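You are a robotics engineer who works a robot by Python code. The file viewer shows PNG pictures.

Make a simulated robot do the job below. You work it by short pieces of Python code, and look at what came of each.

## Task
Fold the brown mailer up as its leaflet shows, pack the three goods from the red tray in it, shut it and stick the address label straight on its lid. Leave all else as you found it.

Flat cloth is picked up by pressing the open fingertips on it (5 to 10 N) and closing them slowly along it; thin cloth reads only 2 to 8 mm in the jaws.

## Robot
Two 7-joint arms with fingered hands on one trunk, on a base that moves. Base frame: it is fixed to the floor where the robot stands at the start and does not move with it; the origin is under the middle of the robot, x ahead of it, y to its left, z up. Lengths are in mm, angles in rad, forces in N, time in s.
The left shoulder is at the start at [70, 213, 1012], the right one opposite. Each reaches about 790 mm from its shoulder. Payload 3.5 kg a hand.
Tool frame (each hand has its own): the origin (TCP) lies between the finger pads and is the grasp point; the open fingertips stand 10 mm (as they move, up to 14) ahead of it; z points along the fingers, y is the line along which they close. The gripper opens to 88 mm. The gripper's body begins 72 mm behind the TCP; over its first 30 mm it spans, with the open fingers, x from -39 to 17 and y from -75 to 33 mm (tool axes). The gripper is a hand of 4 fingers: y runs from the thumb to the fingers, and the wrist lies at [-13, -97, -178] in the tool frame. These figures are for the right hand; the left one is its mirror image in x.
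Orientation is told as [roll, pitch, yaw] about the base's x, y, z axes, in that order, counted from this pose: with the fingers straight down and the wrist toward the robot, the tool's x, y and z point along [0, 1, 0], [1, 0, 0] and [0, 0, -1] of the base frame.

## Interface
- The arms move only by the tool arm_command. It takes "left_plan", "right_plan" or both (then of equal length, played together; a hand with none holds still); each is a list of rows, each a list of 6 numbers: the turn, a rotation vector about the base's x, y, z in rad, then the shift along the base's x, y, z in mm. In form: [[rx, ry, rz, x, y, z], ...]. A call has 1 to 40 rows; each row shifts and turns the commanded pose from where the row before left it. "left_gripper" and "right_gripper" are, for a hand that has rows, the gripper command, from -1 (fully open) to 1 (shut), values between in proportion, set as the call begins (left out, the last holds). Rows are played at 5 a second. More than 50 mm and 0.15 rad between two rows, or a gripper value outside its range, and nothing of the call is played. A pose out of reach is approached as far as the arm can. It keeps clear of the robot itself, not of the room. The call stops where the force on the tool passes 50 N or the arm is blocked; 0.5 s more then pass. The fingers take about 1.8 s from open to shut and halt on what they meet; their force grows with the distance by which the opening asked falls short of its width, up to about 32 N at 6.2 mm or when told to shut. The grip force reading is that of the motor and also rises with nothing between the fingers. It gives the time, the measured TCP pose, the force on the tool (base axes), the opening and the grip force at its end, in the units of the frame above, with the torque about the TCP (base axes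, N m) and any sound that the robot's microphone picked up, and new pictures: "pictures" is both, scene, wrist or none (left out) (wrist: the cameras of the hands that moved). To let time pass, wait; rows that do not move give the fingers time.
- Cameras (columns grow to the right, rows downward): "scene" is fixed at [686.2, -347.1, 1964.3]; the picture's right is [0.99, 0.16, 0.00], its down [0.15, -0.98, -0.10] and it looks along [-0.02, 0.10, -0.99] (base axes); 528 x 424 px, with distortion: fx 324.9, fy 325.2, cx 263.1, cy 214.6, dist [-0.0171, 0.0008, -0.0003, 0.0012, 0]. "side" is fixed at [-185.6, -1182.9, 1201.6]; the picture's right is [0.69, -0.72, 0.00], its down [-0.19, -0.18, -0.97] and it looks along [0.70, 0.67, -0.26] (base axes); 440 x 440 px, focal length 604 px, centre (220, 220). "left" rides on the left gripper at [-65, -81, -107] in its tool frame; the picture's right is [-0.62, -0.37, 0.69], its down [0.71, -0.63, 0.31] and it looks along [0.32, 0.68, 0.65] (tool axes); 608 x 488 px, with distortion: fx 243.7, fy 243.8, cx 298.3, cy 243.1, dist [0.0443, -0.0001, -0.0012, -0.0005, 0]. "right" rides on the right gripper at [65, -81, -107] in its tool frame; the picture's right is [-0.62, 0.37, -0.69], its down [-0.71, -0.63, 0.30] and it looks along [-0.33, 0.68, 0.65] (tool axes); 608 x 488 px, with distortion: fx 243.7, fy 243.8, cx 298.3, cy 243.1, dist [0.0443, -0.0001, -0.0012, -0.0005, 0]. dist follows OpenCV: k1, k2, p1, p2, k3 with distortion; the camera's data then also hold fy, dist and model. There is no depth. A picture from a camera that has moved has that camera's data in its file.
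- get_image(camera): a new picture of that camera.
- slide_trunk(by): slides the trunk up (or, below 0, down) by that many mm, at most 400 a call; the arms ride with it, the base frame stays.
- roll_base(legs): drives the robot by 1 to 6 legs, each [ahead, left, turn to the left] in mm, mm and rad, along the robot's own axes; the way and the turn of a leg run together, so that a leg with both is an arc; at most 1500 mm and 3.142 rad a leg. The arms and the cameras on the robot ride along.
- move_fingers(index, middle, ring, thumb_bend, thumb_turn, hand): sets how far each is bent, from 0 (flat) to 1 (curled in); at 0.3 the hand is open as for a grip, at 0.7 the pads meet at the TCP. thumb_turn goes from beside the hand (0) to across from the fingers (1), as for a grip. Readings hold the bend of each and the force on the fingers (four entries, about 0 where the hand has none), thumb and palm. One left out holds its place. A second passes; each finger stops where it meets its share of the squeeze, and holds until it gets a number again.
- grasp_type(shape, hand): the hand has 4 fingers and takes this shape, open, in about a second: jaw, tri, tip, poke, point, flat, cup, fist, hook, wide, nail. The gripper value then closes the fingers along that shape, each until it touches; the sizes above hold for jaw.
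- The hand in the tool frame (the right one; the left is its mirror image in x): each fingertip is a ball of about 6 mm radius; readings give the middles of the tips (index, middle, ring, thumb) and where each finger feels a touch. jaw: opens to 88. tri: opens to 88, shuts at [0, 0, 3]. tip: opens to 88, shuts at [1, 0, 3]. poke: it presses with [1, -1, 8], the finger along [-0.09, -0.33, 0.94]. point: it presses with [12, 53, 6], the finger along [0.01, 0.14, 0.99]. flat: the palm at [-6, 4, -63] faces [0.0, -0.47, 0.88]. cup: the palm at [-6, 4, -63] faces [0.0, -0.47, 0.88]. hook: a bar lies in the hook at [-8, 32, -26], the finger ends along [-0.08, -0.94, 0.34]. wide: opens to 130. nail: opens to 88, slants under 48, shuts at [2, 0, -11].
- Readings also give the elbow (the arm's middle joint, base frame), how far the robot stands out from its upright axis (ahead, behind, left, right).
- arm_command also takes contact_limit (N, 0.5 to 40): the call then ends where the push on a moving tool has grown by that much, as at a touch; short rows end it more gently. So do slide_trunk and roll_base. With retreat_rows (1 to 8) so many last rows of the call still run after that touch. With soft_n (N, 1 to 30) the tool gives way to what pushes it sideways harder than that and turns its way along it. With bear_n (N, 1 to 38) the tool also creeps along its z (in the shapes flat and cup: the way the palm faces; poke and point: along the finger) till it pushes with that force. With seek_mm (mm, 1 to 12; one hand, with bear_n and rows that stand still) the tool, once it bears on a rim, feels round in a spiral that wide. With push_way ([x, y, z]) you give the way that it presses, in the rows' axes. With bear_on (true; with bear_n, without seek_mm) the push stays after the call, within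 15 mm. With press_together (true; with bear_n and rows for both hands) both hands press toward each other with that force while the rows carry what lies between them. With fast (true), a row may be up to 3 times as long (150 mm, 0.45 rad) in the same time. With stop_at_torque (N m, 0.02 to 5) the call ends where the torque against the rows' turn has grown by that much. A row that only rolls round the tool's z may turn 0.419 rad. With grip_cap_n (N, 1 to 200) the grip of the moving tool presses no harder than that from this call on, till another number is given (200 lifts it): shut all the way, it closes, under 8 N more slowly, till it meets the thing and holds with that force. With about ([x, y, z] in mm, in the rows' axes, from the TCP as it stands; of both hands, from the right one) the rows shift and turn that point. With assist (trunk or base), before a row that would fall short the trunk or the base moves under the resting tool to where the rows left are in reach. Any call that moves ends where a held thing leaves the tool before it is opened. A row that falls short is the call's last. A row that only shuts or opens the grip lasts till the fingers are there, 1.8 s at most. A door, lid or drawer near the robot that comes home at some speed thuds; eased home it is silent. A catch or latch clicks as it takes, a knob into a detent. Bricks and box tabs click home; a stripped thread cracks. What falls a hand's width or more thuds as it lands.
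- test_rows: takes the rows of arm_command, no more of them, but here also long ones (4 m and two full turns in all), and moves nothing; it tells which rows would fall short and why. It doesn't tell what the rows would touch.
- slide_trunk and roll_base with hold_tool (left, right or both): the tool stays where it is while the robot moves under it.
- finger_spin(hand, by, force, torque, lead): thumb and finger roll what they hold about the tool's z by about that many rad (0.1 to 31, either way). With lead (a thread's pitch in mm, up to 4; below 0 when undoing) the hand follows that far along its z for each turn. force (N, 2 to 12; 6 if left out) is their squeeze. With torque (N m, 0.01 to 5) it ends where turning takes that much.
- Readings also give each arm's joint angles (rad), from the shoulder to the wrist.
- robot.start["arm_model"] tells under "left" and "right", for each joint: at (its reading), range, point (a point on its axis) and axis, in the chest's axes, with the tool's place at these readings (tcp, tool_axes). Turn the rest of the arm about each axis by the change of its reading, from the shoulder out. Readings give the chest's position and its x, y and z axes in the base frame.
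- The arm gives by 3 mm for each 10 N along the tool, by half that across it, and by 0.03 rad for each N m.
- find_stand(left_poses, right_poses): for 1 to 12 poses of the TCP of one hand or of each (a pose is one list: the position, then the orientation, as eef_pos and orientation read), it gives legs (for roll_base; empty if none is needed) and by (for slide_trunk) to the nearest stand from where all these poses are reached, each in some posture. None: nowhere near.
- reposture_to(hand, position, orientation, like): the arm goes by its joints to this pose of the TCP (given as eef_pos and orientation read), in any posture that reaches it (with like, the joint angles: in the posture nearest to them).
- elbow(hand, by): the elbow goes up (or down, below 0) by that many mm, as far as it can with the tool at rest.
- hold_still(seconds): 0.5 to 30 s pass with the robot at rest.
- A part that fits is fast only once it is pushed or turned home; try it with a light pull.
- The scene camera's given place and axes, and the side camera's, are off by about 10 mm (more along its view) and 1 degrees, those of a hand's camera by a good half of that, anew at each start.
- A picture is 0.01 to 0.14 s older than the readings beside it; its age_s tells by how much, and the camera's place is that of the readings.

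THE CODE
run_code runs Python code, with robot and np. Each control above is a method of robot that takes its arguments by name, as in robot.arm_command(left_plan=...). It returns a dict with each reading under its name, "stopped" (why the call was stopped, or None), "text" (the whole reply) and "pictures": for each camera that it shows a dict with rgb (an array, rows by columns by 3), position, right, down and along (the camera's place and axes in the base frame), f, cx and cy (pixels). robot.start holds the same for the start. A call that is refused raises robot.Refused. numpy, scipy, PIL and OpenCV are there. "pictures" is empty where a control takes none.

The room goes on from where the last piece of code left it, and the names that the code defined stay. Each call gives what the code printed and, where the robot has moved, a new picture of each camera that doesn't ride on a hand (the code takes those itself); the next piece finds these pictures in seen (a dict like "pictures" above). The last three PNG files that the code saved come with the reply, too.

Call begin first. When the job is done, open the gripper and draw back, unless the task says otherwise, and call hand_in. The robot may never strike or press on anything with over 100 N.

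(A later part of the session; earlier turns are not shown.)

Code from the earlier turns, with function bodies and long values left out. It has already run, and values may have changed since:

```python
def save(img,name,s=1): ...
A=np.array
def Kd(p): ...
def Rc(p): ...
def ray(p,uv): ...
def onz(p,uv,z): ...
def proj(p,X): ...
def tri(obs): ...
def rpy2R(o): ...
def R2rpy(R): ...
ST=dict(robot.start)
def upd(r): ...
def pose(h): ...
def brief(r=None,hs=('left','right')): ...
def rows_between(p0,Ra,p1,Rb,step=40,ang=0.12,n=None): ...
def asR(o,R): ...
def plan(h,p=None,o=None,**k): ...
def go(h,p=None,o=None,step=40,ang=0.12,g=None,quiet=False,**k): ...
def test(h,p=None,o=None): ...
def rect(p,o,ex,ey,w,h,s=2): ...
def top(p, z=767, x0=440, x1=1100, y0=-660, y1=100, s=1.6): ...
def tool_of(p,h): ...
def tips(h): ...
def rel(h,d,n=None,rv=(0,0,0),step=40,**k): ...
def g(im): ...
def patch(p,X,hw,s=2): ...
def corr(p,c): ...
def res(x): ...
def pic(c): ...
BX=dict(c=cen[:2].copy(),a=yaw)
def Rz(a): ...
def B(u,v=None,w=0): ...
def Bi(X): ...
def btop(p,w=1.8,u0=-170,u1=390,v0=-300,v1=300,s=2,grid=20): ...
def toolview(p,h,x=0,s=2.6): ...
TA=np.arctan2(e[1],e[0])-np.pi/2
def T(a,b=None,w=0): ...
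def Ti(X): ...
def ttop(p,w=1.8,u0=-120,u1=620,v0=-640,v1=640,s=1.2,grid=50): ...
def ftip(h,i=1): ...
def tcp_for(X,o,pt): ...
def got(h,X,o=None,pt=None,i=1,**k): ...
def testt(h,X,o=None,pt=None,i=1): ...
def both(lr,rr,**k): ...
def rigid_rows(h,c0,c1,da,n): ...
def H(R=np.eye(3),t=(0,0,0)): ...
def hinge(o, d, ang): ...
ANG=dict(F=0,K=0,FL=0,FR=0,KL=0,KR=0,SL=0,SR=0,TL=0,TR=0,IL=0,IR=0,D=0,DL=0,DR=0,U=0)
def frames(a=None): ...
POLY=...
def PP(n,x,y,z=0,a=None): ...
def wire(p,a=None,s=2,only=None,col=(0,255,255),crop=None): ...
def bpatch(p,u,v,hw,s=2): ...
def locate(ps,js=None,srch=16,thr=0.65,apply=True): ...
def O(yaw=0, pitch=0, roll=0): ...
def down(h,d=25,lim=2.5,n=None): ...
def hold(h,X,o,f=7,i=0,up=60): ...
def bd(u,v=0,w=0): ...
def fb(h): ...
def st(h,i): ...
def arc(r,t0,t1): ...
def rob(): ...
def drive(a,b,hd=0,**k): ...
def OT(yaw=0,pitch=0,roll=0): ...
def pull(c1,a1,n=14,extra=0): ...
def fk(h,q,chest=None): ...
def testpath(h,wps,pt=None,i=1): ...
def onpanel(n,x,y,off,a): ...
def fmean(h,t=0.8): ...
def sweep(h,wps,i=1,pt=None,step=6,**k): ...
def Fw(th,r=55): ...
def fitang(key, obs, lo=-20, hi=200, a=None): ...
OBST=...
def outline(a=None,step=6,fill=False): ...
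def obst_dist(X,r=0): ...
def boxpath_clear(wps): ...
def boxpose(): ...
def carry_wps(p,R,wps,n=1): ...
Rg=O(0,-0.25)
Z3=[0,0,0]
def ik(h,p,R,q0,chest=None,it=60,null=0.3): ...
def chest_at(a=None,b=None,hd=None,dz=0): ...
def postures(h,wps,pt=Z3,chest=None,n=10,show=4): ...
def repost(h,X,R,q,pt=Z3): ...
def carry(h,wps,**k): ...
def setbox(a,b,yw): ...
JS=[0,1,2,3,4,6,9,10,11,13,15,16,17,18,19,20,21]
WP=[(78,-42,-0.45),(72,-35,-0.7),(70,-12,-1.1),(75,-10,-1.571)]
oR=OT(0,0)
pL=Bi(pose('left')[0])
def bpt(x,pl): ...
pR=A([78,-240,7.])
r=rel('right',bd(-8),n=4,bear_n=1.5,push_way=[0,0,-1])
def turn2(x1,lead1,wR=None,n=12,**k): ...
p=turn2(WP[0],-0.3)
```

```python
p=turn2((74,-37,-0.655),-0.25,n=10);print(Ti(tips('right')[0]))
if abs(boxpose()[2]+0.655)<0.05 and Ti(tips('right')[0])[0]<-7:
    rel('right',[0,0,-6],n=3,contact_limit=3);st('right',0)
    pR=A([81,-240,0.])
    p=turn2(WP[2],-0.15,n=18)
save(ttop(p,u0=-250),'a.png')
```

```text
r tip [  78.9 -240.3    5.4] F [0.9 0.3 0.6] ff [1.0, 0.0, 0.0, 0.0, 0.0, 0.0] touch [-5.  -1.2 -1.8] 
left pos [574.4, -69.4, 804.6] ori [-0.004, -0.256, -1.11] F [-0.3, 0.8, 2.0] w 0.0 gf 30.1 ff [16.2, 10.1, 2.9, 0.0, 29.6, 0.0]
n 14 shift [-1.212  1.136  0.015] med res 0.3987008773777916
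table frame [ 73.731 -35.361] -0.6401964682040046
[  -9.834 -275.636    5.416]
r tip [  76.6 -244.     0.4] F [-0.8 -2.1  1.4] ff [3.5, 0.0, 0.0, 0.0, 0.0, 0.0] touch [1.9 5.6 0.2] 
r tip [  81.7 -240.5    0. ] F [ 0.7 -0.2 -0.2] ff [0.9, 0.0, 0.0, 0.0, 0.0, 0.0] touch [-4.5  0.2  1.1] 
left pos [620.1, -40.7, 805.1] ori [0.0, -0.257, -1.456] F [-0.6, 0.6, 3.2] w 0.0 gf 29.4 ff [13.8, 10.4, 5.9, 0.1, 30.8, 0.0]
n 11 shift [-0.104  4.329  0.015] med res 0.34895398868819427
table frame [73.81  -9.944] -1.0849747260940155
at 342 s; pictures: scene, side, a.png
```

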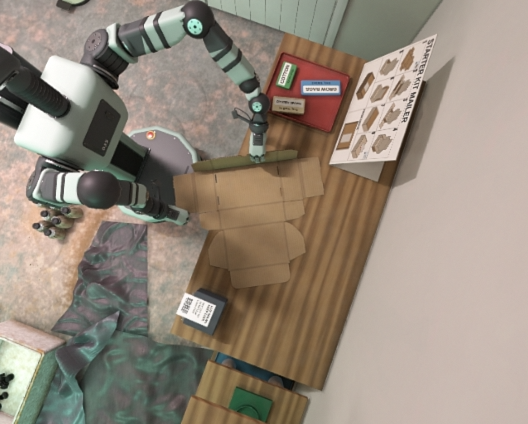

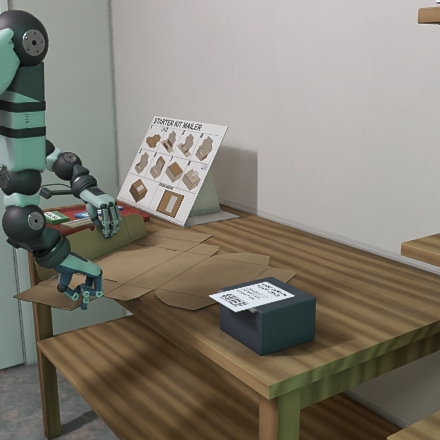

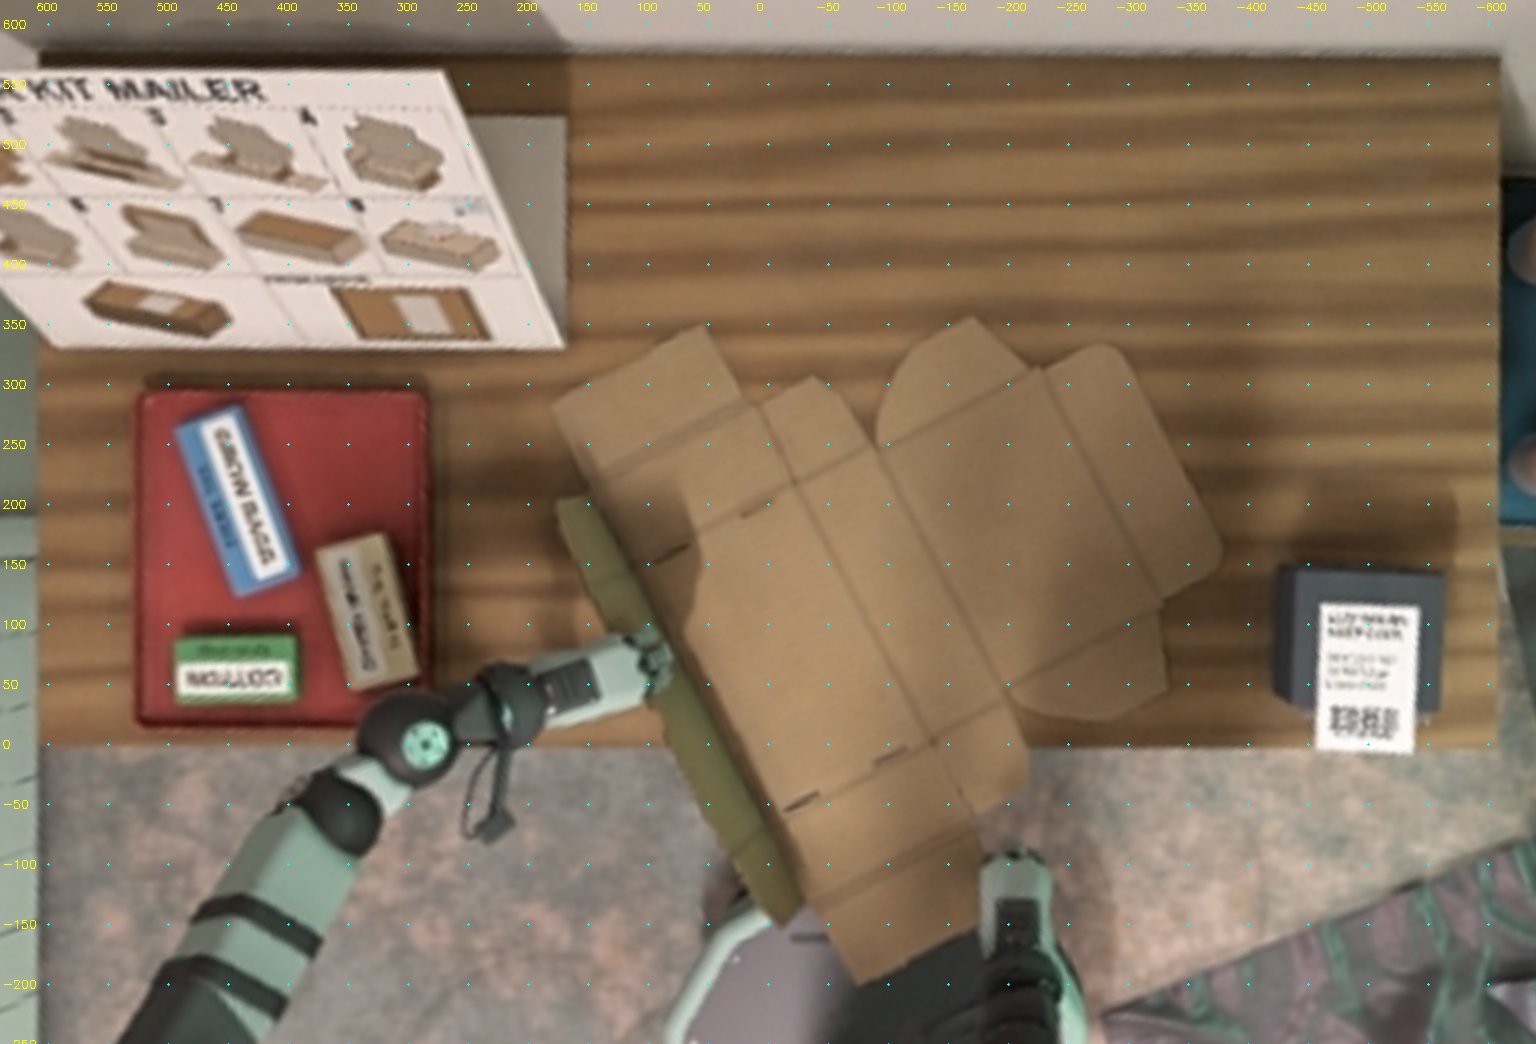

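```python
rel('left',[0,0,1.5])
p=turn2((76,-8,-1.575),-0.05,n=20)
rel('right',bd(15,0,0));rel('right',[0,0,60])
r=rel('left',[0,0,0],n=6,left_gripper=-0.1)
p0,R_=pose('left');go('left',p0-R_[:,2]*70,quiet=True);rel('left',[0,0,50])
ps=[pic('scene'),pic('left'),pic('right')];locate(ps,js=JS)
save(ttop(ps[0],u0=-250),'a.png');save(wire(ps[1]),'b.png')
```

```text
r tip [  78.6 -248.2    2.7] F [ 0.5 -0.1  0.2] ff [0.5, 0.0, 0.0, 0.0, 0.1, 0.1] touch [-5.8  2.5  1.6] 
left pos [669.1, -54.5, 806.2] ori [-0.002, -0.256, -1.832] F [0.5, 1.1, -0.7] w 0.0 gf 30.0 ff [10.2, 11.0, 7.1, 0.1, 29.0, 0.1]
n 12 shift [-3.254  3.046  0.017] med res 0.3531345899181062
table frame [79.059 -4.759] -1.5580970965103509
n 21 shift [2.491 4.914 0.055] med res 0.6665321040938181
table frame [84.005 -7.187] -1.5031335601899254
at 355 s; pictures: scene, side, a.png, b.png
```

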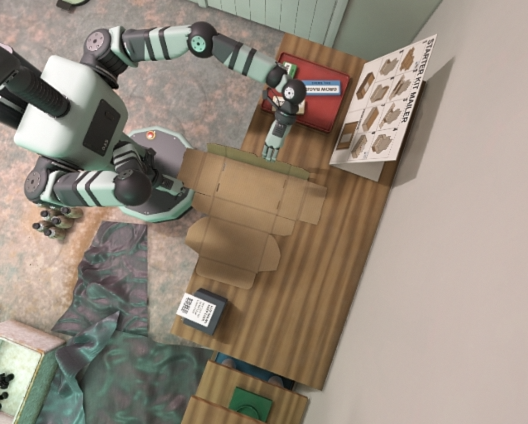

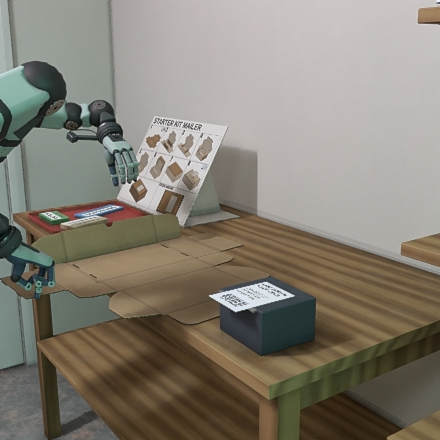

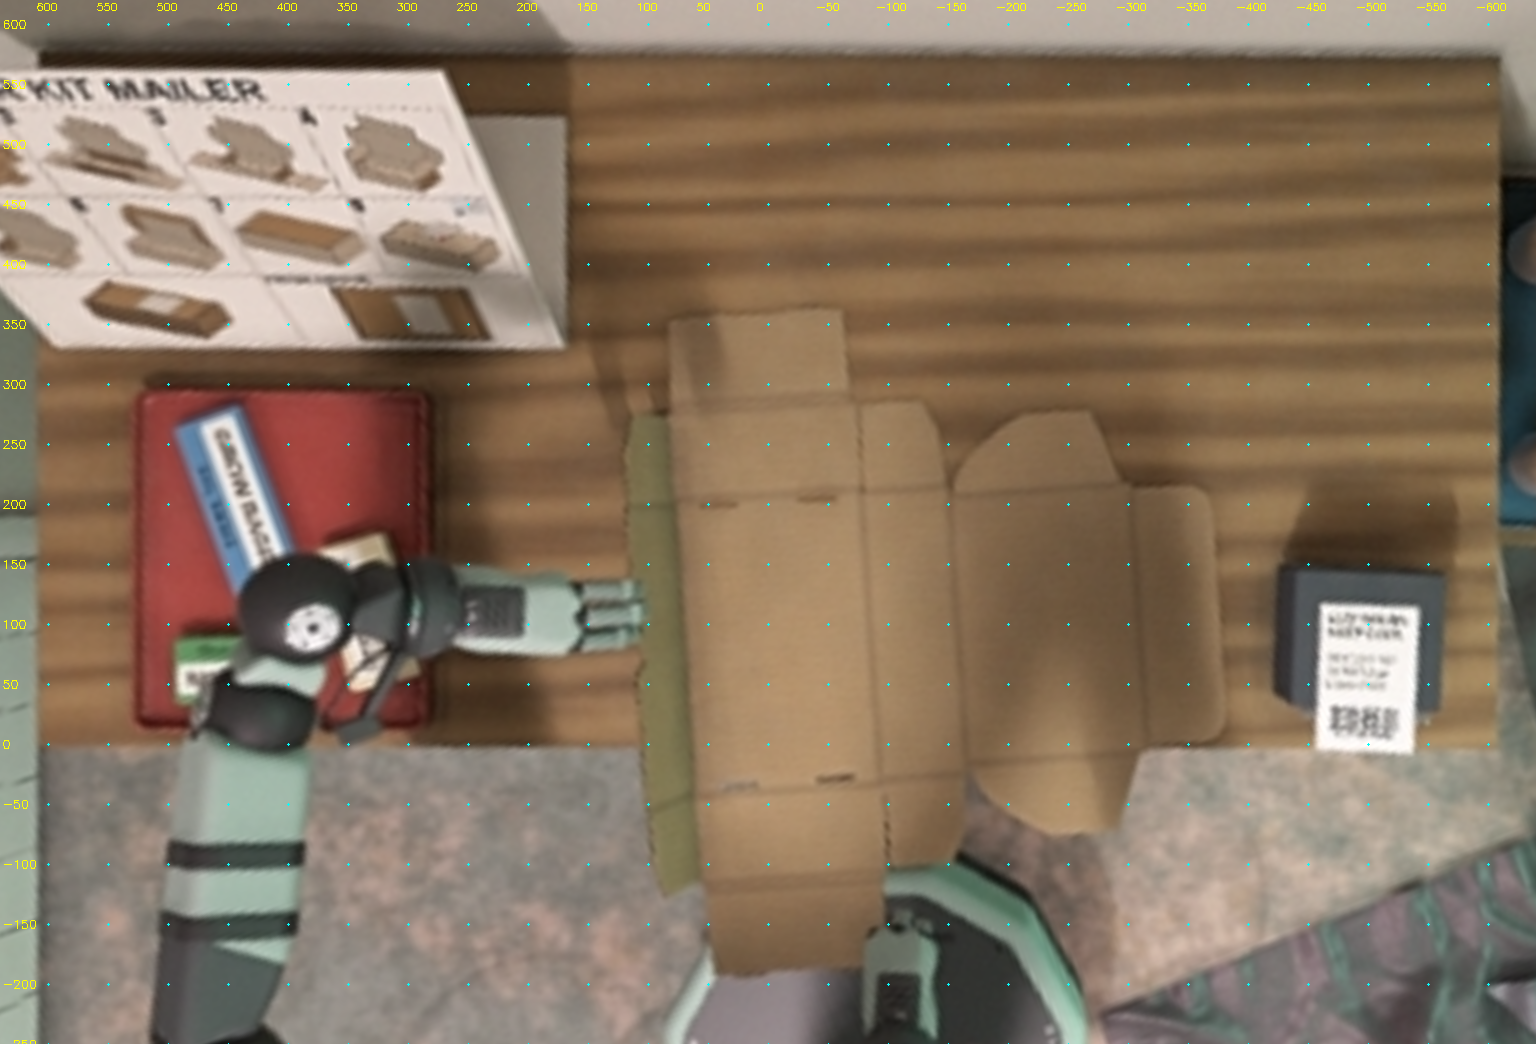

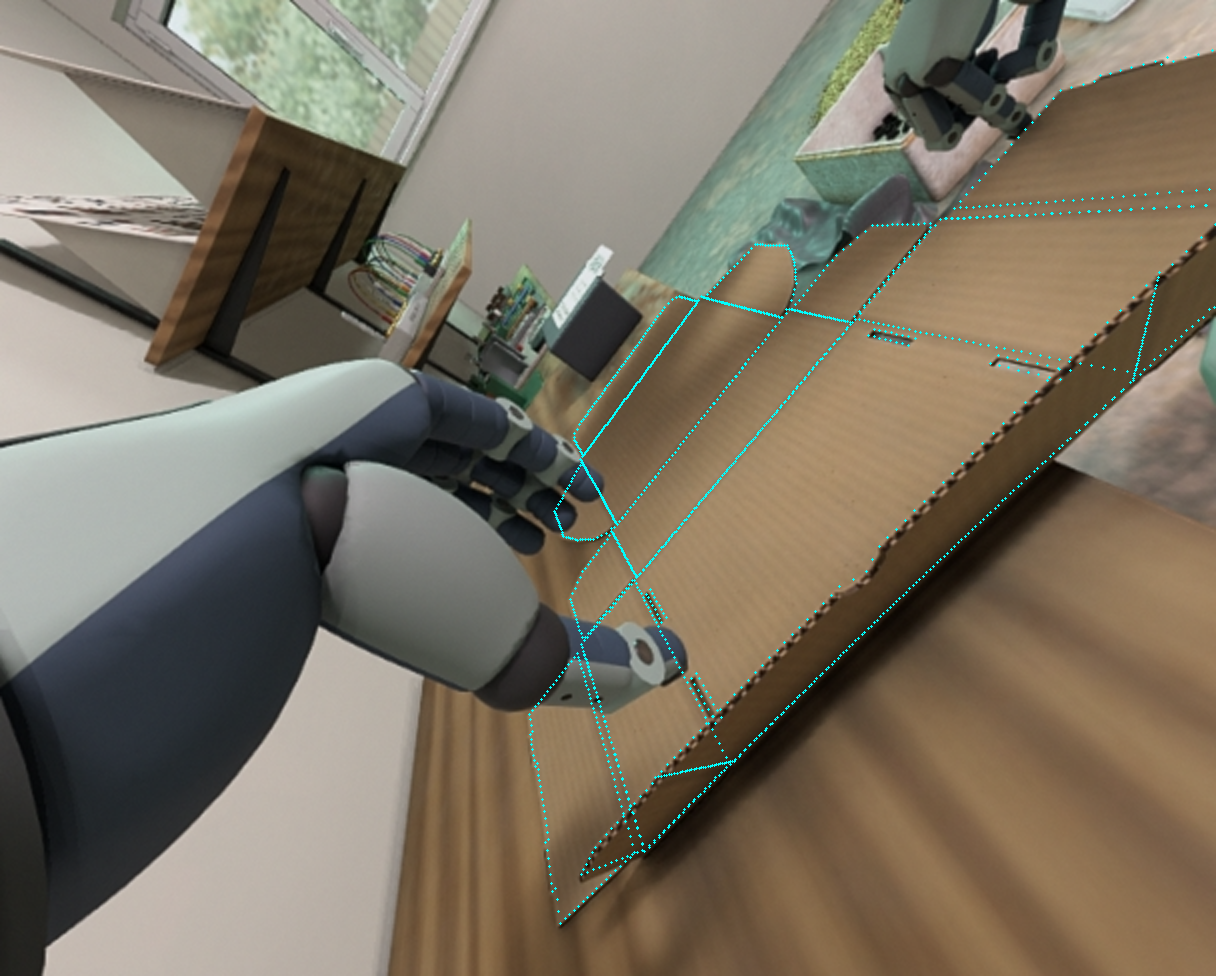

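```python
from matplotlib.path import Path as MPath
```

```text
Traceback (most recent call last):
  File "code49", line 2, in <module>
    from matplotlib.path import Path as MPath
ModuleNotFoundError: No module named 'matplotlib'
at 355 s; pictures: none, as the robot has not moved
```

```python
def seg(a,b,r,nm,r2=None):
    a,b=A(a,float),A(b,float);n=max(2,int(np.linalg.norm(b-a)/(0.8*r))+1);r2=r2 or r
    return [(a+(b-a)*s,r+(r2-r)*s,nm) for s in np.linspace(0,1,n)]
def finger_chain(mcp,tip,L):
    d=A(tip[1:])-A(mcp[1:]);best=None
    for b in np.linspace(0,1.9,96):
        e=L[0]*A([1,0])+L[1]*A([np.cos(b),np.sin(b)])+L[2]*A([np.cos(1.75*b),np.sin(1.75*b)])
        c=abs(np.linalg.norm(e)-np.linalg.norm(d))
        if best is None or c<best[0]: best=(c,b,e)
    _,b,e=best;a=np.arctan2(d[1],d[0])-np.arctan2(e[1],e[0])
    p1=A(mcp[1:])+L[0]*A([np.cos(a),np.sin(a)]);p2=p1+L[1]*A([np.cos(a+b),np.sin(a+b)])
    return [A(mcp,float),np.r_[(mcp[0]+tip[0])/2,p1],np.r_[tip[0],p2],A(tip,float)]
TIPS={'flat':[[10.2,80.9,-21],[-9.3,89.3,-16],[-27.7,81.5,-20.1],[34.4,46.9,-38.9]],'poke':[[2.1,0.9,1.7],[-8.6,-2.9,-38.7],[-20.7,-5.8,-47.5],[6.3,-0.8,-33.7]],
 'point':[[12.5,53.2,0.2],[-8.6,-6,-47.5],[-21.1,-8.7,-51.3],[15.5,26,-23]],'jaw':[[5,49,2],[-9,50,3],[-23,50,0],[0,-50,1]],'shut':[[5,6,3],[-9,6,3],[-23,6,0],[0,-7,3]]}
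def hand_model(h,tp):
    if isinstance(tp,str): tp=A(TIPS[tp],float)
    else:
        tp=A(tp,float).copy()
        if h=='left': tp[:,0]*=-1
    S_=[]
    for i,(m,L_) in enumerate([((6,22,-64),(38,22,12)),((-10,24,-67),(43,25,12)),((-27,21,-66),(40,23,12))]):
        c=finger_chain(m,tp[i],L_)
        S_+=seg(c[0],c[1],8.5,'f%d'%i,7.5)+seg(c[1],c[2],7,'f%d'%i)+[((c[2]+c[3])/2,6,'t%d'%i),(c[3],6,'t%d'%i)]
    t=tp[3];b=A([6,-36,-100.])
    if t[0]>25: m=A([28,6,-70.]);ip=(m+2*t)/3
    elif t[2]<-18: m=A([6,-34,-48.]) if t[1]<12 else A([10,-18,-50.]);ip=A([6,-19,-20.]) if t[1]<12 else A([13,6,-24.])
    else: m=A([1,-30+(t[1]+7)*0.36,-48.]);ip=A([0,t[1]-(12 if t[1]>-20 else 3),t[2]-18])
    S_+=seg(b,m,15,'th',11)+seg(m,ip,8,'th')+seg(ip,t,6.5,'t3')
    for x in(-25,-11,3): S_+=seg((x,16,-72),(x,-48,-122),14,'palm',19)
    S_+=[(A([-13,-70,-146.]),42,'wrist'),(A([-13,-97,-178.]),43,'wrist')]+seg((25,-85,-135),(65,-84,-113),9,'cam')+[(A([68,-87,-113.]),19,'cam')]
    Pn=A([s[0] for s in S_]);
    if h=='left': Pn[:,0]*=-1
    return Pn,A([s[1] for s in S_],float),A([s[2] for s in S_])
def polydist(Q,Pl):
    Pl=A(Pl,float);a=Pl[None];e=(np.roll(Pl,-1,0)-Pl)[None];d=Q[:,None,:2]-a
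    t=np.clip((d*e).sum(2)/(e*e).sum(2),0,1);d2=np.linalg.norm(d-t[...,None]*e,axis=2).min(1)
    y=Q[:,None,1];y0=a[...,1];y1=y0+e[...,1]
    with np.errstate(divide='ignore',invalid='ignore'): xs=a[...,0]+(y-y0)/e[...,1]*e[...,0]
    ins=(((y0>y)!=(y1>y))&(Q[:,None,0]<xs)).sum(1)%2==1
    return np.hypot(np.where(ins,0,d2),Q[:,2])
def clear(HM,p,R,a=None,skip=(),f=None,room=True):
    X=p+HM[0]@R.T;f=f or frames(a);out={}
    m=~np.isin(HM[2],list(skip))
    for n,Pl in POLY.items():
        Q=(X[m]-f[n][:3,3])@f[n][:3,:3];d=polydist(Q,Pl)-HM[1][m]-1;k=d.argmin();out[n]=(d[k],HM[2][m][k])
    if room:
        Y=Ti(X)
        for n,((a0,a1),(b0,b1),hh) in {**OBST,'table':((-3,580),(-610,610),0)}.items():
            d=np.linalg.norm(np.c_[np.maximum(0,np.maximum(a0-Y[:,0],Y[:,0]-a1)),np.maximum(0,np.maximum(b0-Y[:,1],Y[:,1]-b1)),np.maximum(0,Y[:,2]-hh)],axis=1)-HM[1]
            if n=='table': d=np.where(m,d,99)
            k=d.argmin();out[n]=(d[k],HM[2][k])
    return out
def fmt(o,lim=15): return ' '.join(f'{n}:{d:.0f}({w})' for n,(d,w) in sorted(o.items(),key=lambda kv:kv[1][0]) if d<lim)
def handgap(HA,pa,Ra,HB,pb,Rb):
    X=pa+HA[0]@Ra.T;Y=pb+HB[0]@Rb.T;D=np.linalg.norm(X[:,None]-Y[None],axis=2)-HA[1][:,None]-HB[1][None];k=np.unravel_index(D.argmin(),D.shape);return round(D[k]),HA[2][k[0]],HB[2][k[1]]
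def contact_pose(HM,n,x,y,a,R,side=-1,tipsel=('t0','t1','t2'),ref='t0'):
    # TCP such that the leading fingertip touches panel n (side -1: outer face), the reference tip over (x,y)
    f=frames(a)[n];nrm=f[:3,2]*side;m=np.isin(HM[2],tipsel);Pw=HM[0]@R.T
    r=Pw[HM[2]==ref][-1];lead=((Pw[m]-r)@nrm-HM[1][m]).min()
    return (f@A([x,y,0,1.]))[:3]+nrm*(1-lead)-r
HRf=hand_model('right','flat');HLp=hand_model('left','poke');HLf=hand_model('left','flat')
KP={0:(0,-0.8,0.45,-108),15:(-0.15,-0.72,0.5,-106),30:(-0.25,-0.62,0.6,-104),45:(-0.3,-0.55,0.7,-100),60:(-0.25,-0.5,0.8,-95),75:(-0.15,-0.42,0.85,-92),90:(0,-0.35,0.85,-90),110:(0,-0.3,0.85,-90),130:(0,-0.3,0.85,-90)}
for sg in(1,-1):
  for th,(ro,pi_,yw,v) in KP.items():
    R=OT(yw,pi_,ro*sg);a=dict(K=th);p=contact_pose(HRf,'K',52,v,a,R)
    print(th,Ti(p).round(),fmt(clear(HRf,p,R,a,skip=('t0','t1','t2'))),'| tips',fmt({'table':clear(HRf,p,R,a)['table']}))
```

```text
0 [ -48. -172.  -81.] table:-1(f2) D:1(f1) K:1(f1) DR:2(f1) KR:4(f0) | tips table:-6(t1)
15 [ -49. -179.  -60.] D:1(f1) K:1(f1) KR:1(f0) DR:2(f1) table:5(f2) | tips table:5(t2)
30 [ -48. -185.  -41.] K:1(f0) KR:2(f0) D:4(f1) DR:6(f1) | tips 
45 [ -43. -185.  -24.] K:2(f0) KR:4(t3) D:8(f1) DR:11(f1) | tips 
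60 [ -36. -179.  -12.] K:4(f0) KR:5(t3) D:12(f0) DR:13(f0) | tips 
75 [ -35. -170.   -1.] K:6(f0) KR:7(t3) D:13(f0) | tips 
90 [ -38. -157.    6.] K:8(f0) KR:9(t3) D:15(f0) | tips 
110 [ -40. -141.    8.] K:9(f0) KR:11(t3) | tips 
130 [ -42. -124.    1.] K:8(f0) KR:11(t3) | tips 
0 [ -48. -172.  -81.] table:-1(f2) D:1(f1) K:1(f1) DR:2(f1) KR:4(f0) | tips table:-6(t1)
15 [ -50. -173.  -62.] table:-5(f2) K:2(f0) KR:2(f0) D:5(f1) DR:8(f1) | tips table:-5(f2)
30 [ -52. -175.  -45.] KR:2(t3) K:3(f0) table:6(f2) D:9(f0) DR:10(f0) | tips table:6(f2)
45 [ -49. -173.  -29.] KR:5(t3) K:5(f0) D:10(f0) DR:12(f0) | tips 
60 [ -42. -170.  -16.] K:7(f0) KR:9(t3) D:12(f0) | tips 
75 [ -39. -165.   -4.] K:8(f0) KR:11(t3) D:14(f0) | tips 
90 [ -38. -157.    6.] K:8(f0) KR:9(t3) D:15(f0) | tips 
110 [ -40. -141.    8.] K:9(f0) KR:11(t3) | tips 
130 [ -42. -124.    1.] K:8(f0) KR:11(t3) | tips
at 355 s; pictures: none, as the robot has not moved
```

```python
KP={-6:(0,-0.8,0.15,-119),0:(0,-0.8,0.15,-119),10:(0.05,-0.75,0.2,-118),20:(0.08,-0.68,0.35,-114),30:(0.12,-0.62,0.55,-108),45:(0.25,-0.55,0.7,-100),60:(0.22,-0.5,0.8,-95),75:(0.12,-0.42,0.85,-92),90:(0,-0.35,0.85,-90),110:(0,-0.3,0.85,-90),130:(0,-0.3,0.85,-90)}
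def Kpose(th,r=52):
    ks=sorted(KP);ro,pi_,yw,v=[np.interp(th,ks,[KP[k][i] for k in ks]) for i in range(4)]
    R=OT(yw,pi_,-ro);return contact_pose(HRf,'K',r,v,dict(K=th),R),R
R1=OT(-0.7,0);p1_=B(22,-10,8)-R1@A([-2.1,0.9,1.7])
R2=OT(-0.12,0.0);p2_=B(-35,-55,8)-R2@A([9.3,89.3,-16])
for th in KP:
    p,R=Kpose(th);a=dict(K=th,D=8 if th>100 else 0)
    print(th,fmt(clear(HRf,p,R,a,skip=('t0','t1','t2')),8),'|',fmt({'table':clear(HRf,p,R,a)['table']}),'| L1',fmt(clear(HLp,p1_,R1,a,skip=('t0',)),12),handgap(HLp,p1_,R1,HRf,p,R),'| L2',fmt(clear(HLf,p2_,R2,a,skip=('t0','t1','t2')),7),handgap(HLf,p2_,R2,HRf,p,R))
C=chest_at(-590,-60,0,0)
pr=postures('right',[Kpose(t) for t in(0,15,30,45,60,75,90,110,130)],chest=C)
pl=postures('left',[(p1_,R1),(p2_,R2)],chest=C)
```

```text
-6 KR:1(f1) K:1(f1) DR:2(f2) D:6(f1) | table:5(t1) | L1 base:7(f0) table:9(f0) (142, np.str_('th'), np.str_('t0')) | L2  (121, np.str_('t3'), np.str_('t3'))
0 KR:1(f1) K:1(f1) DR:2(f1) D:6(f1) | table:5(t1) | L1 base:7(f0) table:9(f0) (142, np.str_('th'), np.str_('t0')) | L2  (119, np.str_('t3'), np.str_('t3'))
10 KR:1(f0) K:1(f1) DR:2(f1) D:5(f1) | table:5(t1) | L1 base:7(f0) table:9(f0) (139, np.str_('th'), np.str_('t0')) | L2  (116, np.str_('t3'), np.str_('t3'))
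20 KR:1(f0) K:3(f0) D:4(f1) DR:4(f1) | table:9(t1) | L1 base:7(f0) table:9(f0) (134, np.str_('th'), np.str_('t0')) | L2  (116, np.str_('t3'), np.str_('t3'))
30 K:2(f0) KR:2(f0) D:6(f1) DR:7(f1) |  | L1 base:7(f0) table:9(f0) (127, np.str_('f0'), np.str_('t1')) | L2  (115, np.str_('t3'), np.str_('t0'))
45 K:3(f0) KR:4(t3) |  | L1 base:7(f0) table:9(f0) (114, np.str_('f0'), np.str_('t1')) | L2  (108, np.str_('t3'), np.str_('t0'))
60 K:5(f0) KR:5(t3) |  | L1 base:7(f0) table:9(f0) (100, np.str_('f0'), np.str_('t1')) | L2  (99, np.str_('t3'), np.str_('t0'))
75 K:6(f0) KR:7(t3) |  | L1 base:7(f0) table:9(f0) (87, np.str_('f0'), np.str_('t1')) | L2  (89, np.str_('t3'), np.str_('t0'))
90 K:8(f0) |  | L1 base:7(f0) table:9(f0) (76, np.str_('t3'), np.str_('t1')) | L2  (77, np.str_('t3'), np.str_('t0'))
110  |  | L1 DR:-5(cam) D:-4(cam) U:-2(wrist) K:6(f0) base:7(f0) table:9(f0) (63, np.str_('t3'), np.str_('t1')) | L2  (60, np.str_('t3'), np.str_('t0'))
130  |  | L1 D:-16(wrist) K:-8(f0) U:-6(wrist) base:7(f0) table:9(f0) (50, np.str_('th'), np.str_('t1')) | L2 DR:-6(wrist) (42, np.str_('t3'), np.str_('t0'))
bad 0 margin 0.34 q0 [ 0.63  0.59  1.44  1.63 -1.12  0.53 -2.41] q1 [ 1.66  0.68  0.98  1.73  0.09  0.15 -1.48] elbow [-374. -412.   82.] [-280. -439.  301.]
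bad 7 margin 0.0 q0 [ 1.54 -0.1   0.24  1.71  0.54  1.61  0.29] q1 [ 1.26 -0.4  -1.17  1.8   1.47  1.86  2.52] elbow [-233. -234.  258.] [-260. -181.  198.]
bad 7 margin 0.0 q0 [ 1.55 -0.18 -0.05  1.71 -0.52  1.61 -0.47] q1 [ 0.54 -0.4  -2.57  1.81 -0.78  1.68  1.24] elbow [-235. -221.  260.] [-361. -172.   69.]
bad 7 margin 0.0 q0 [ 1.57 -0.13  0.13  1.73  0.12  1.61 -0.01] q1 [ 1.26 -0.4  -1.17  1.8   1.47  1.86  2.52] elbow [-233. -230.  266.] [-260. -181.  198.]
bad 0 margin 0.5 q0 [ 1.66  0.1   0.96  0.82  0.48 -0.31 -1.21] q1 [ 1.8   0.4   1.02  1.79  0.85  0.51 -0.38] elbow [-228.  159.  304.] [-247.  247.  341.]
bad 0 margin 0.43 q0 [ 1.75  0.03  0.61  0.88  0.19 -0.38 -0.88] q1 [ 1.97  0.26  0.74  1.82  0.66  0.42 -0.22] elbow [-230.  146.  324.] [-248.  210.  385.]
bad 0 margin 0.27 q0 [ 1.81 -0.13  0.1   0.87 -0.28 -0.36 -0.39] q1 [ 2.12  0.02  0.44  1.84  0.39  0.34 -0.03] elbow [-234.  112.  335.] [-258.  149.  424.]
at 355 s; pictures: none, as the robot has not moved
```

```python
rel('right',[0,0,70])
drive(-590,-60)
upd(robot.grasp_type(shape='flat',hand='right'));upd(robot.grasp_type(shape='poke',hand='left'))
go('right',T(-230,-330,140),OT(0.1,-0.2),quiet=True)
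p,R=Kpose(0)
repost('right',T(-170,-300,60),R,pr[0][2][0])
pS,RS=Kpose(-10)
testpath('right',[(T(-200,-240,-100),R),(pS,RS)]+[Kpose(t) for t in(0,10,20,30,45,60,75,90,110,130)],pt=Z3)
testpath('left',[(p1_+A([0,0,120]),R1),(p1_,R1)],pt=Z3)
```

```text
robot (array([-592.7,  -58.6]), np.float64(0.002)) None
right pos [311.2, -370.0, 820.4] ori [0.006, -0.797, -0.058] F [-1.3, 0.0, -0.1] w 0.0 gf 0.0 ff [0.0, 0.0, 0.0, 0.1, 0.0, 0.0]
[0.667, 1.342, 1.342, 2.466, -1.197, 0.447, -2.559] wanted [ 0.58  1.34  1.43  2.44 -1.17  0.43 -2.54]
right every row is in reach
left every row is in reach
at 365 s; pictures: scene, side
```

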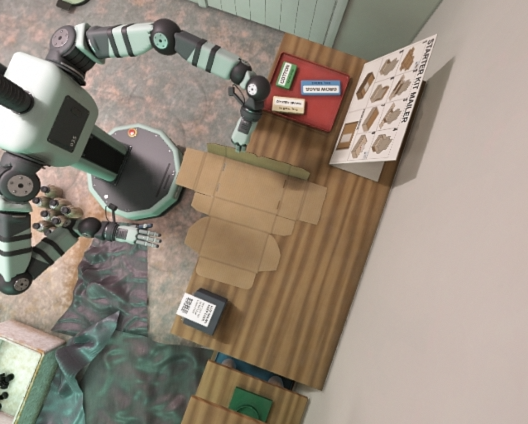

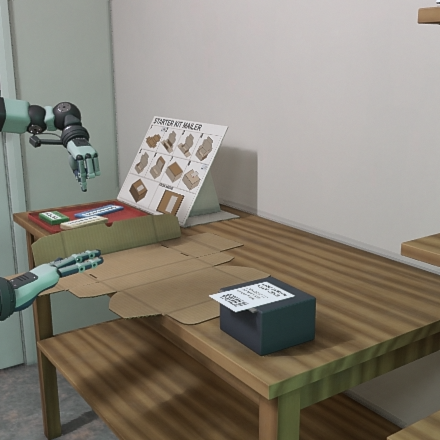

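```python
locate([pic('scene'),pic('left')],js=JS)
hold('left',B(22,-10,2),R1,f=20,up=130)
p,R=Kpose(0);pS,RS=Kpose(-12)
go('right',T(-215,-260,20),R,quiet=True);go('right',T(-200,-220,-100),R,quiet=True)
go('right',pS-Rz(TA)@A([25,0,0]),RS,quiet=True);go('right',pS,RS,step=5,contact_limit=3)
print(Ti(tips('right')))
save(wire(pic('left')),'a.png')
```

```text
n 18 shift [-0.182 -0.347  0.   ] med res 0.3413826885061795
table frame [83.646 -7.029] -1.5030430455251316
left holds [ 22.396 -11.321  10.016] [-0.6, -0.7, 20.0] None
right pos [444.0, -251.6, 662.8] ori [0.008, -0.798, -0.055] F [0.1, 0.6, -1.0] w 0.0 gf 0.1 ff [0.1, 0.0, 0.0, 0.0, 0.0, 0.0]
[[ -23.502 -142.261  -28.3  ]
 [ -12.084 -159.142  -21.505]
 [ -17.421 -177.649  -27.928]
 [ -63.749 -123.596  -35.488]]
at 379 s; pictures: scene, side, a.png
```

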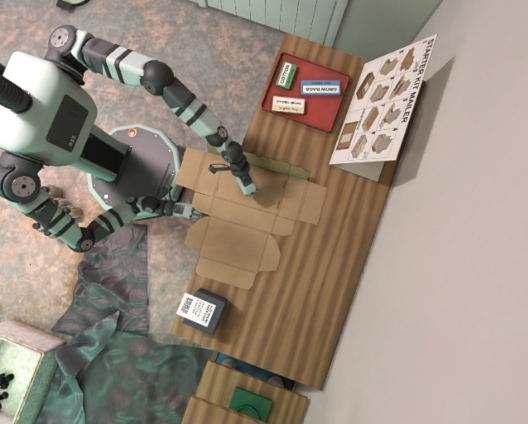

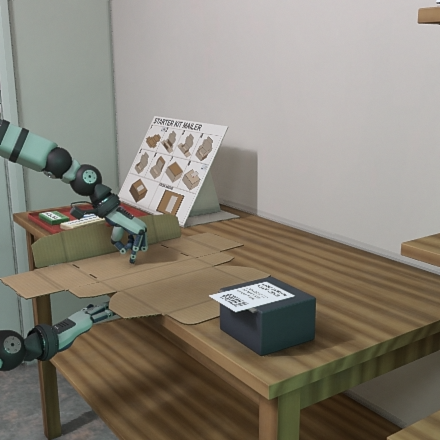

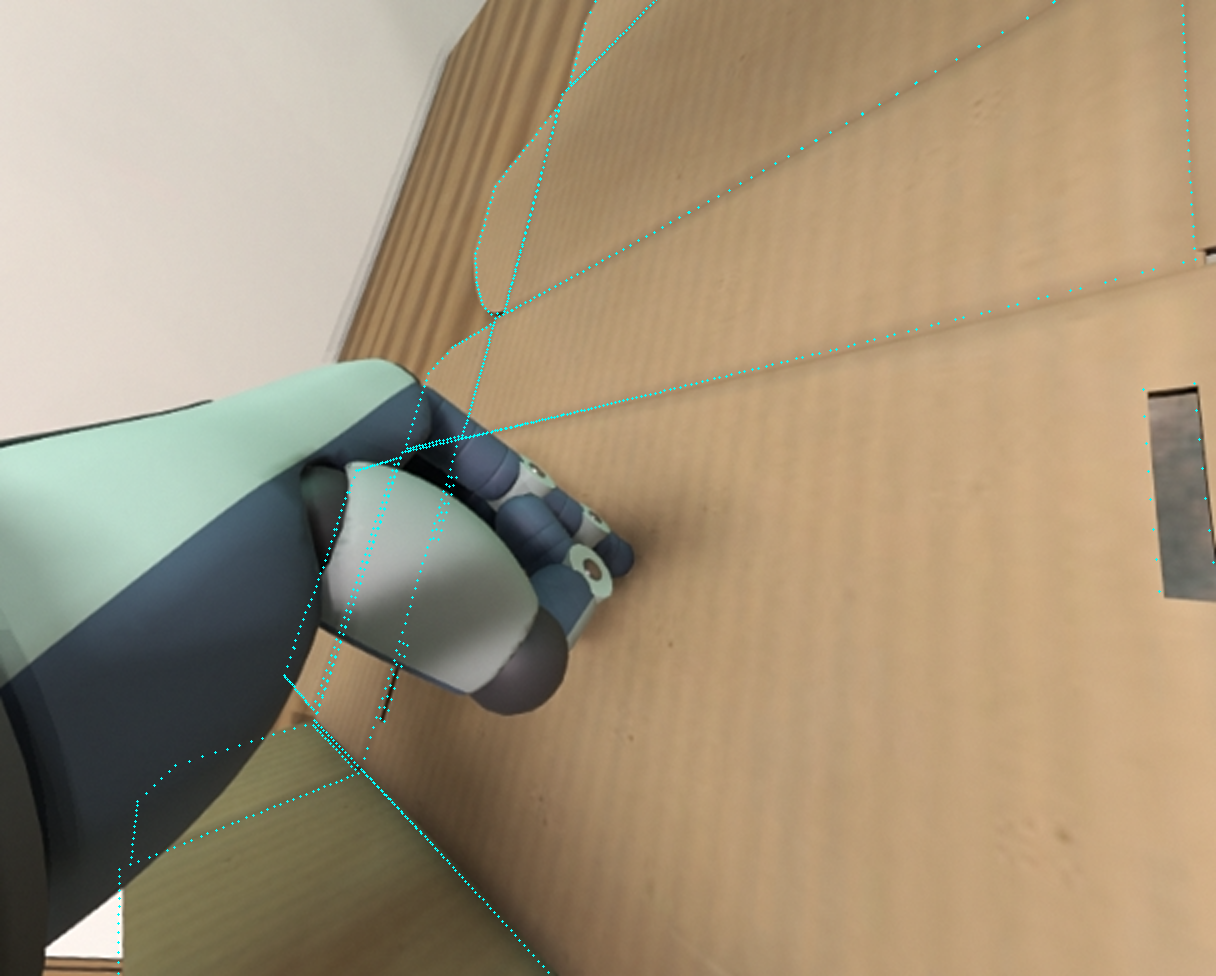

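```python
def stf(h): print(h[0],'F',fb(h),'ff',ST[h+'_finger forces'])
for ths in([-5,0,5,10,15,20],[25,30,37,45]):
    sweep('right',[Kpose(t) for t in ths],pt=Z3,step=5);fmean('right');print(ths[-1],end=' ');stf('right');st('left',0)
save(wire(pic('left'),dict(K=45)),'a.png')
```

```text
20 r F [ 0.2 -0.9 -5.6] ff [0.3, 4.5, 0.0, 0.1, 0.1, 0.1]
l tip [25.  -6.6 10.6] F [-1.1 -2.8 19.1] ff [18.2, 0.0, 0.0, 0.0, 0.0, 0.0] touch [ 2.   0.3 -6.7] 
45 r F [ 1.8 -0.8 -2.2] ff [2.9, 1.0, 0.0, 0.1, 0.0, 0.0]
l tip [ 15.6 -16.2  10.6] F [ 0.4  4.4 19.1] ff [19.3, 0.0, 0.0, 0.1, 0.0, 0.0] touch [ 1.9 -3.6 -6.7]
at 386 s; pictures: scene, side, a.png
```

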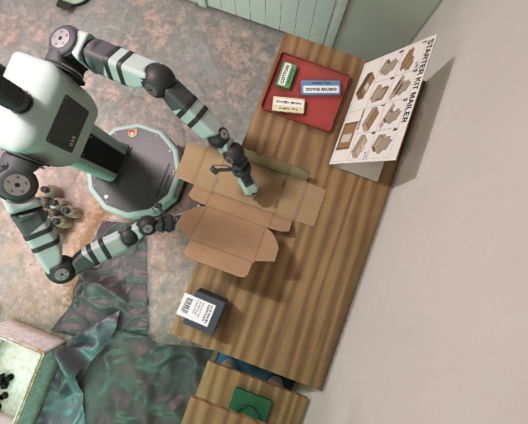

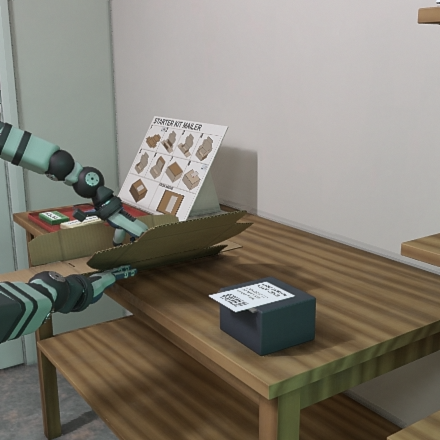

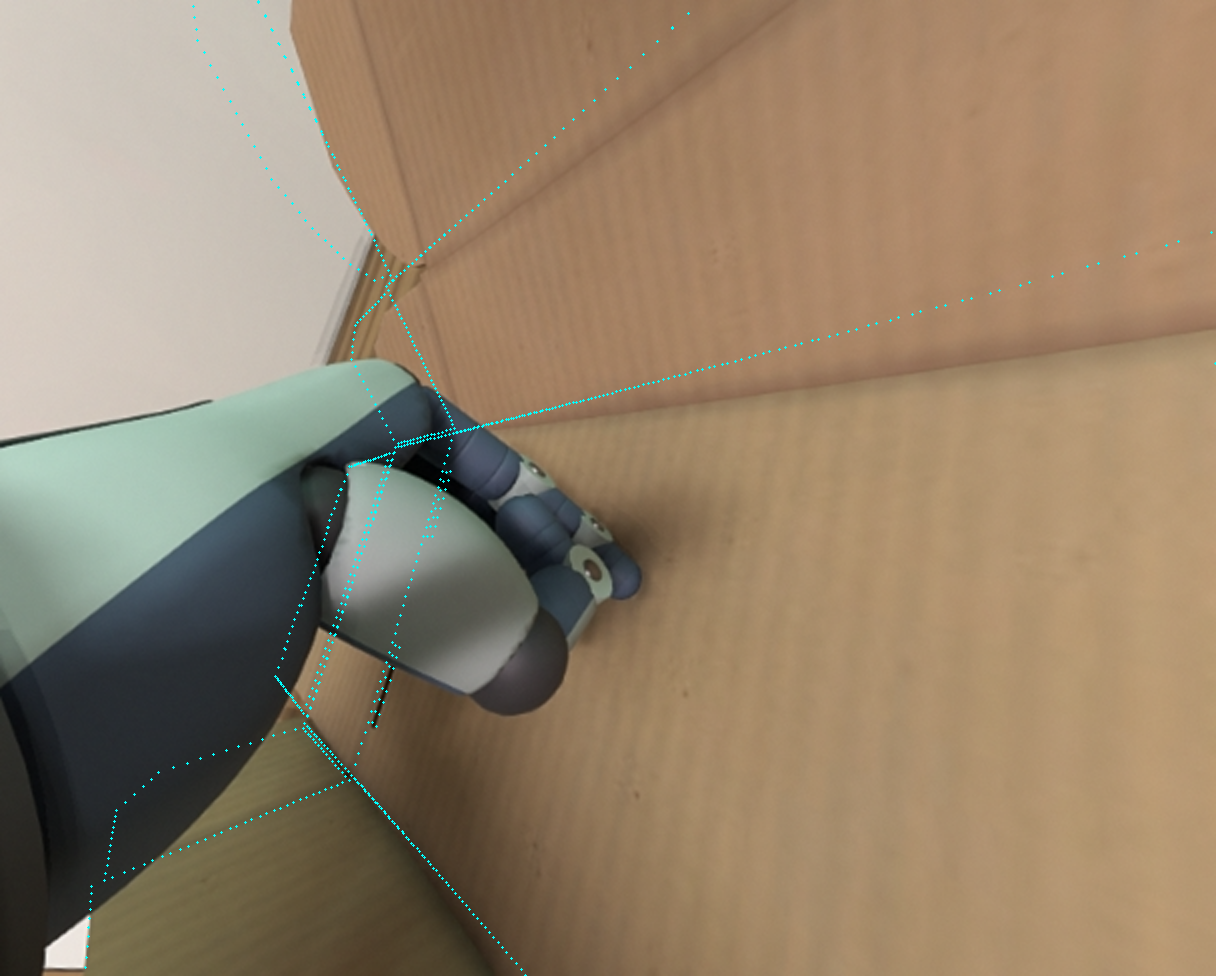

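```python
sweep('right',[Kpose(t) for t in(35,25,15)],pt=Z3,step=6);fmean('right');stf('right')
rel('left',[0,0,50],step=15)
JB=[0,1,2,3,11,13,14,19,20,21,22]
ps=[pic('scene'),pic('left')];locate(ps[:1],js=JB,srch=30,thr=0.6);locate(ps,js=JB)
save(btop(ps[0]),'a.png');save(wire(ps[1],dict(K=20)),'b.png')
```

```text
r F [-0.1  0.5 -1.1] ff [0.4, 0.1, 0.0, 0.0, 0.0, 0.1]
n 3 shift [ 4.963  9.131 -0.078] med res 0.12398232071652338
table frame [ 93.092 -11.363] -1.5807190974964407
n 3 shift [-0.936  0.197 -0.007] med res 0.2508650290954044
table frame [ 93.298 -10.429] -1.5872546035734387
at 390 s; pictures: scene, side, a.png, b.png
```

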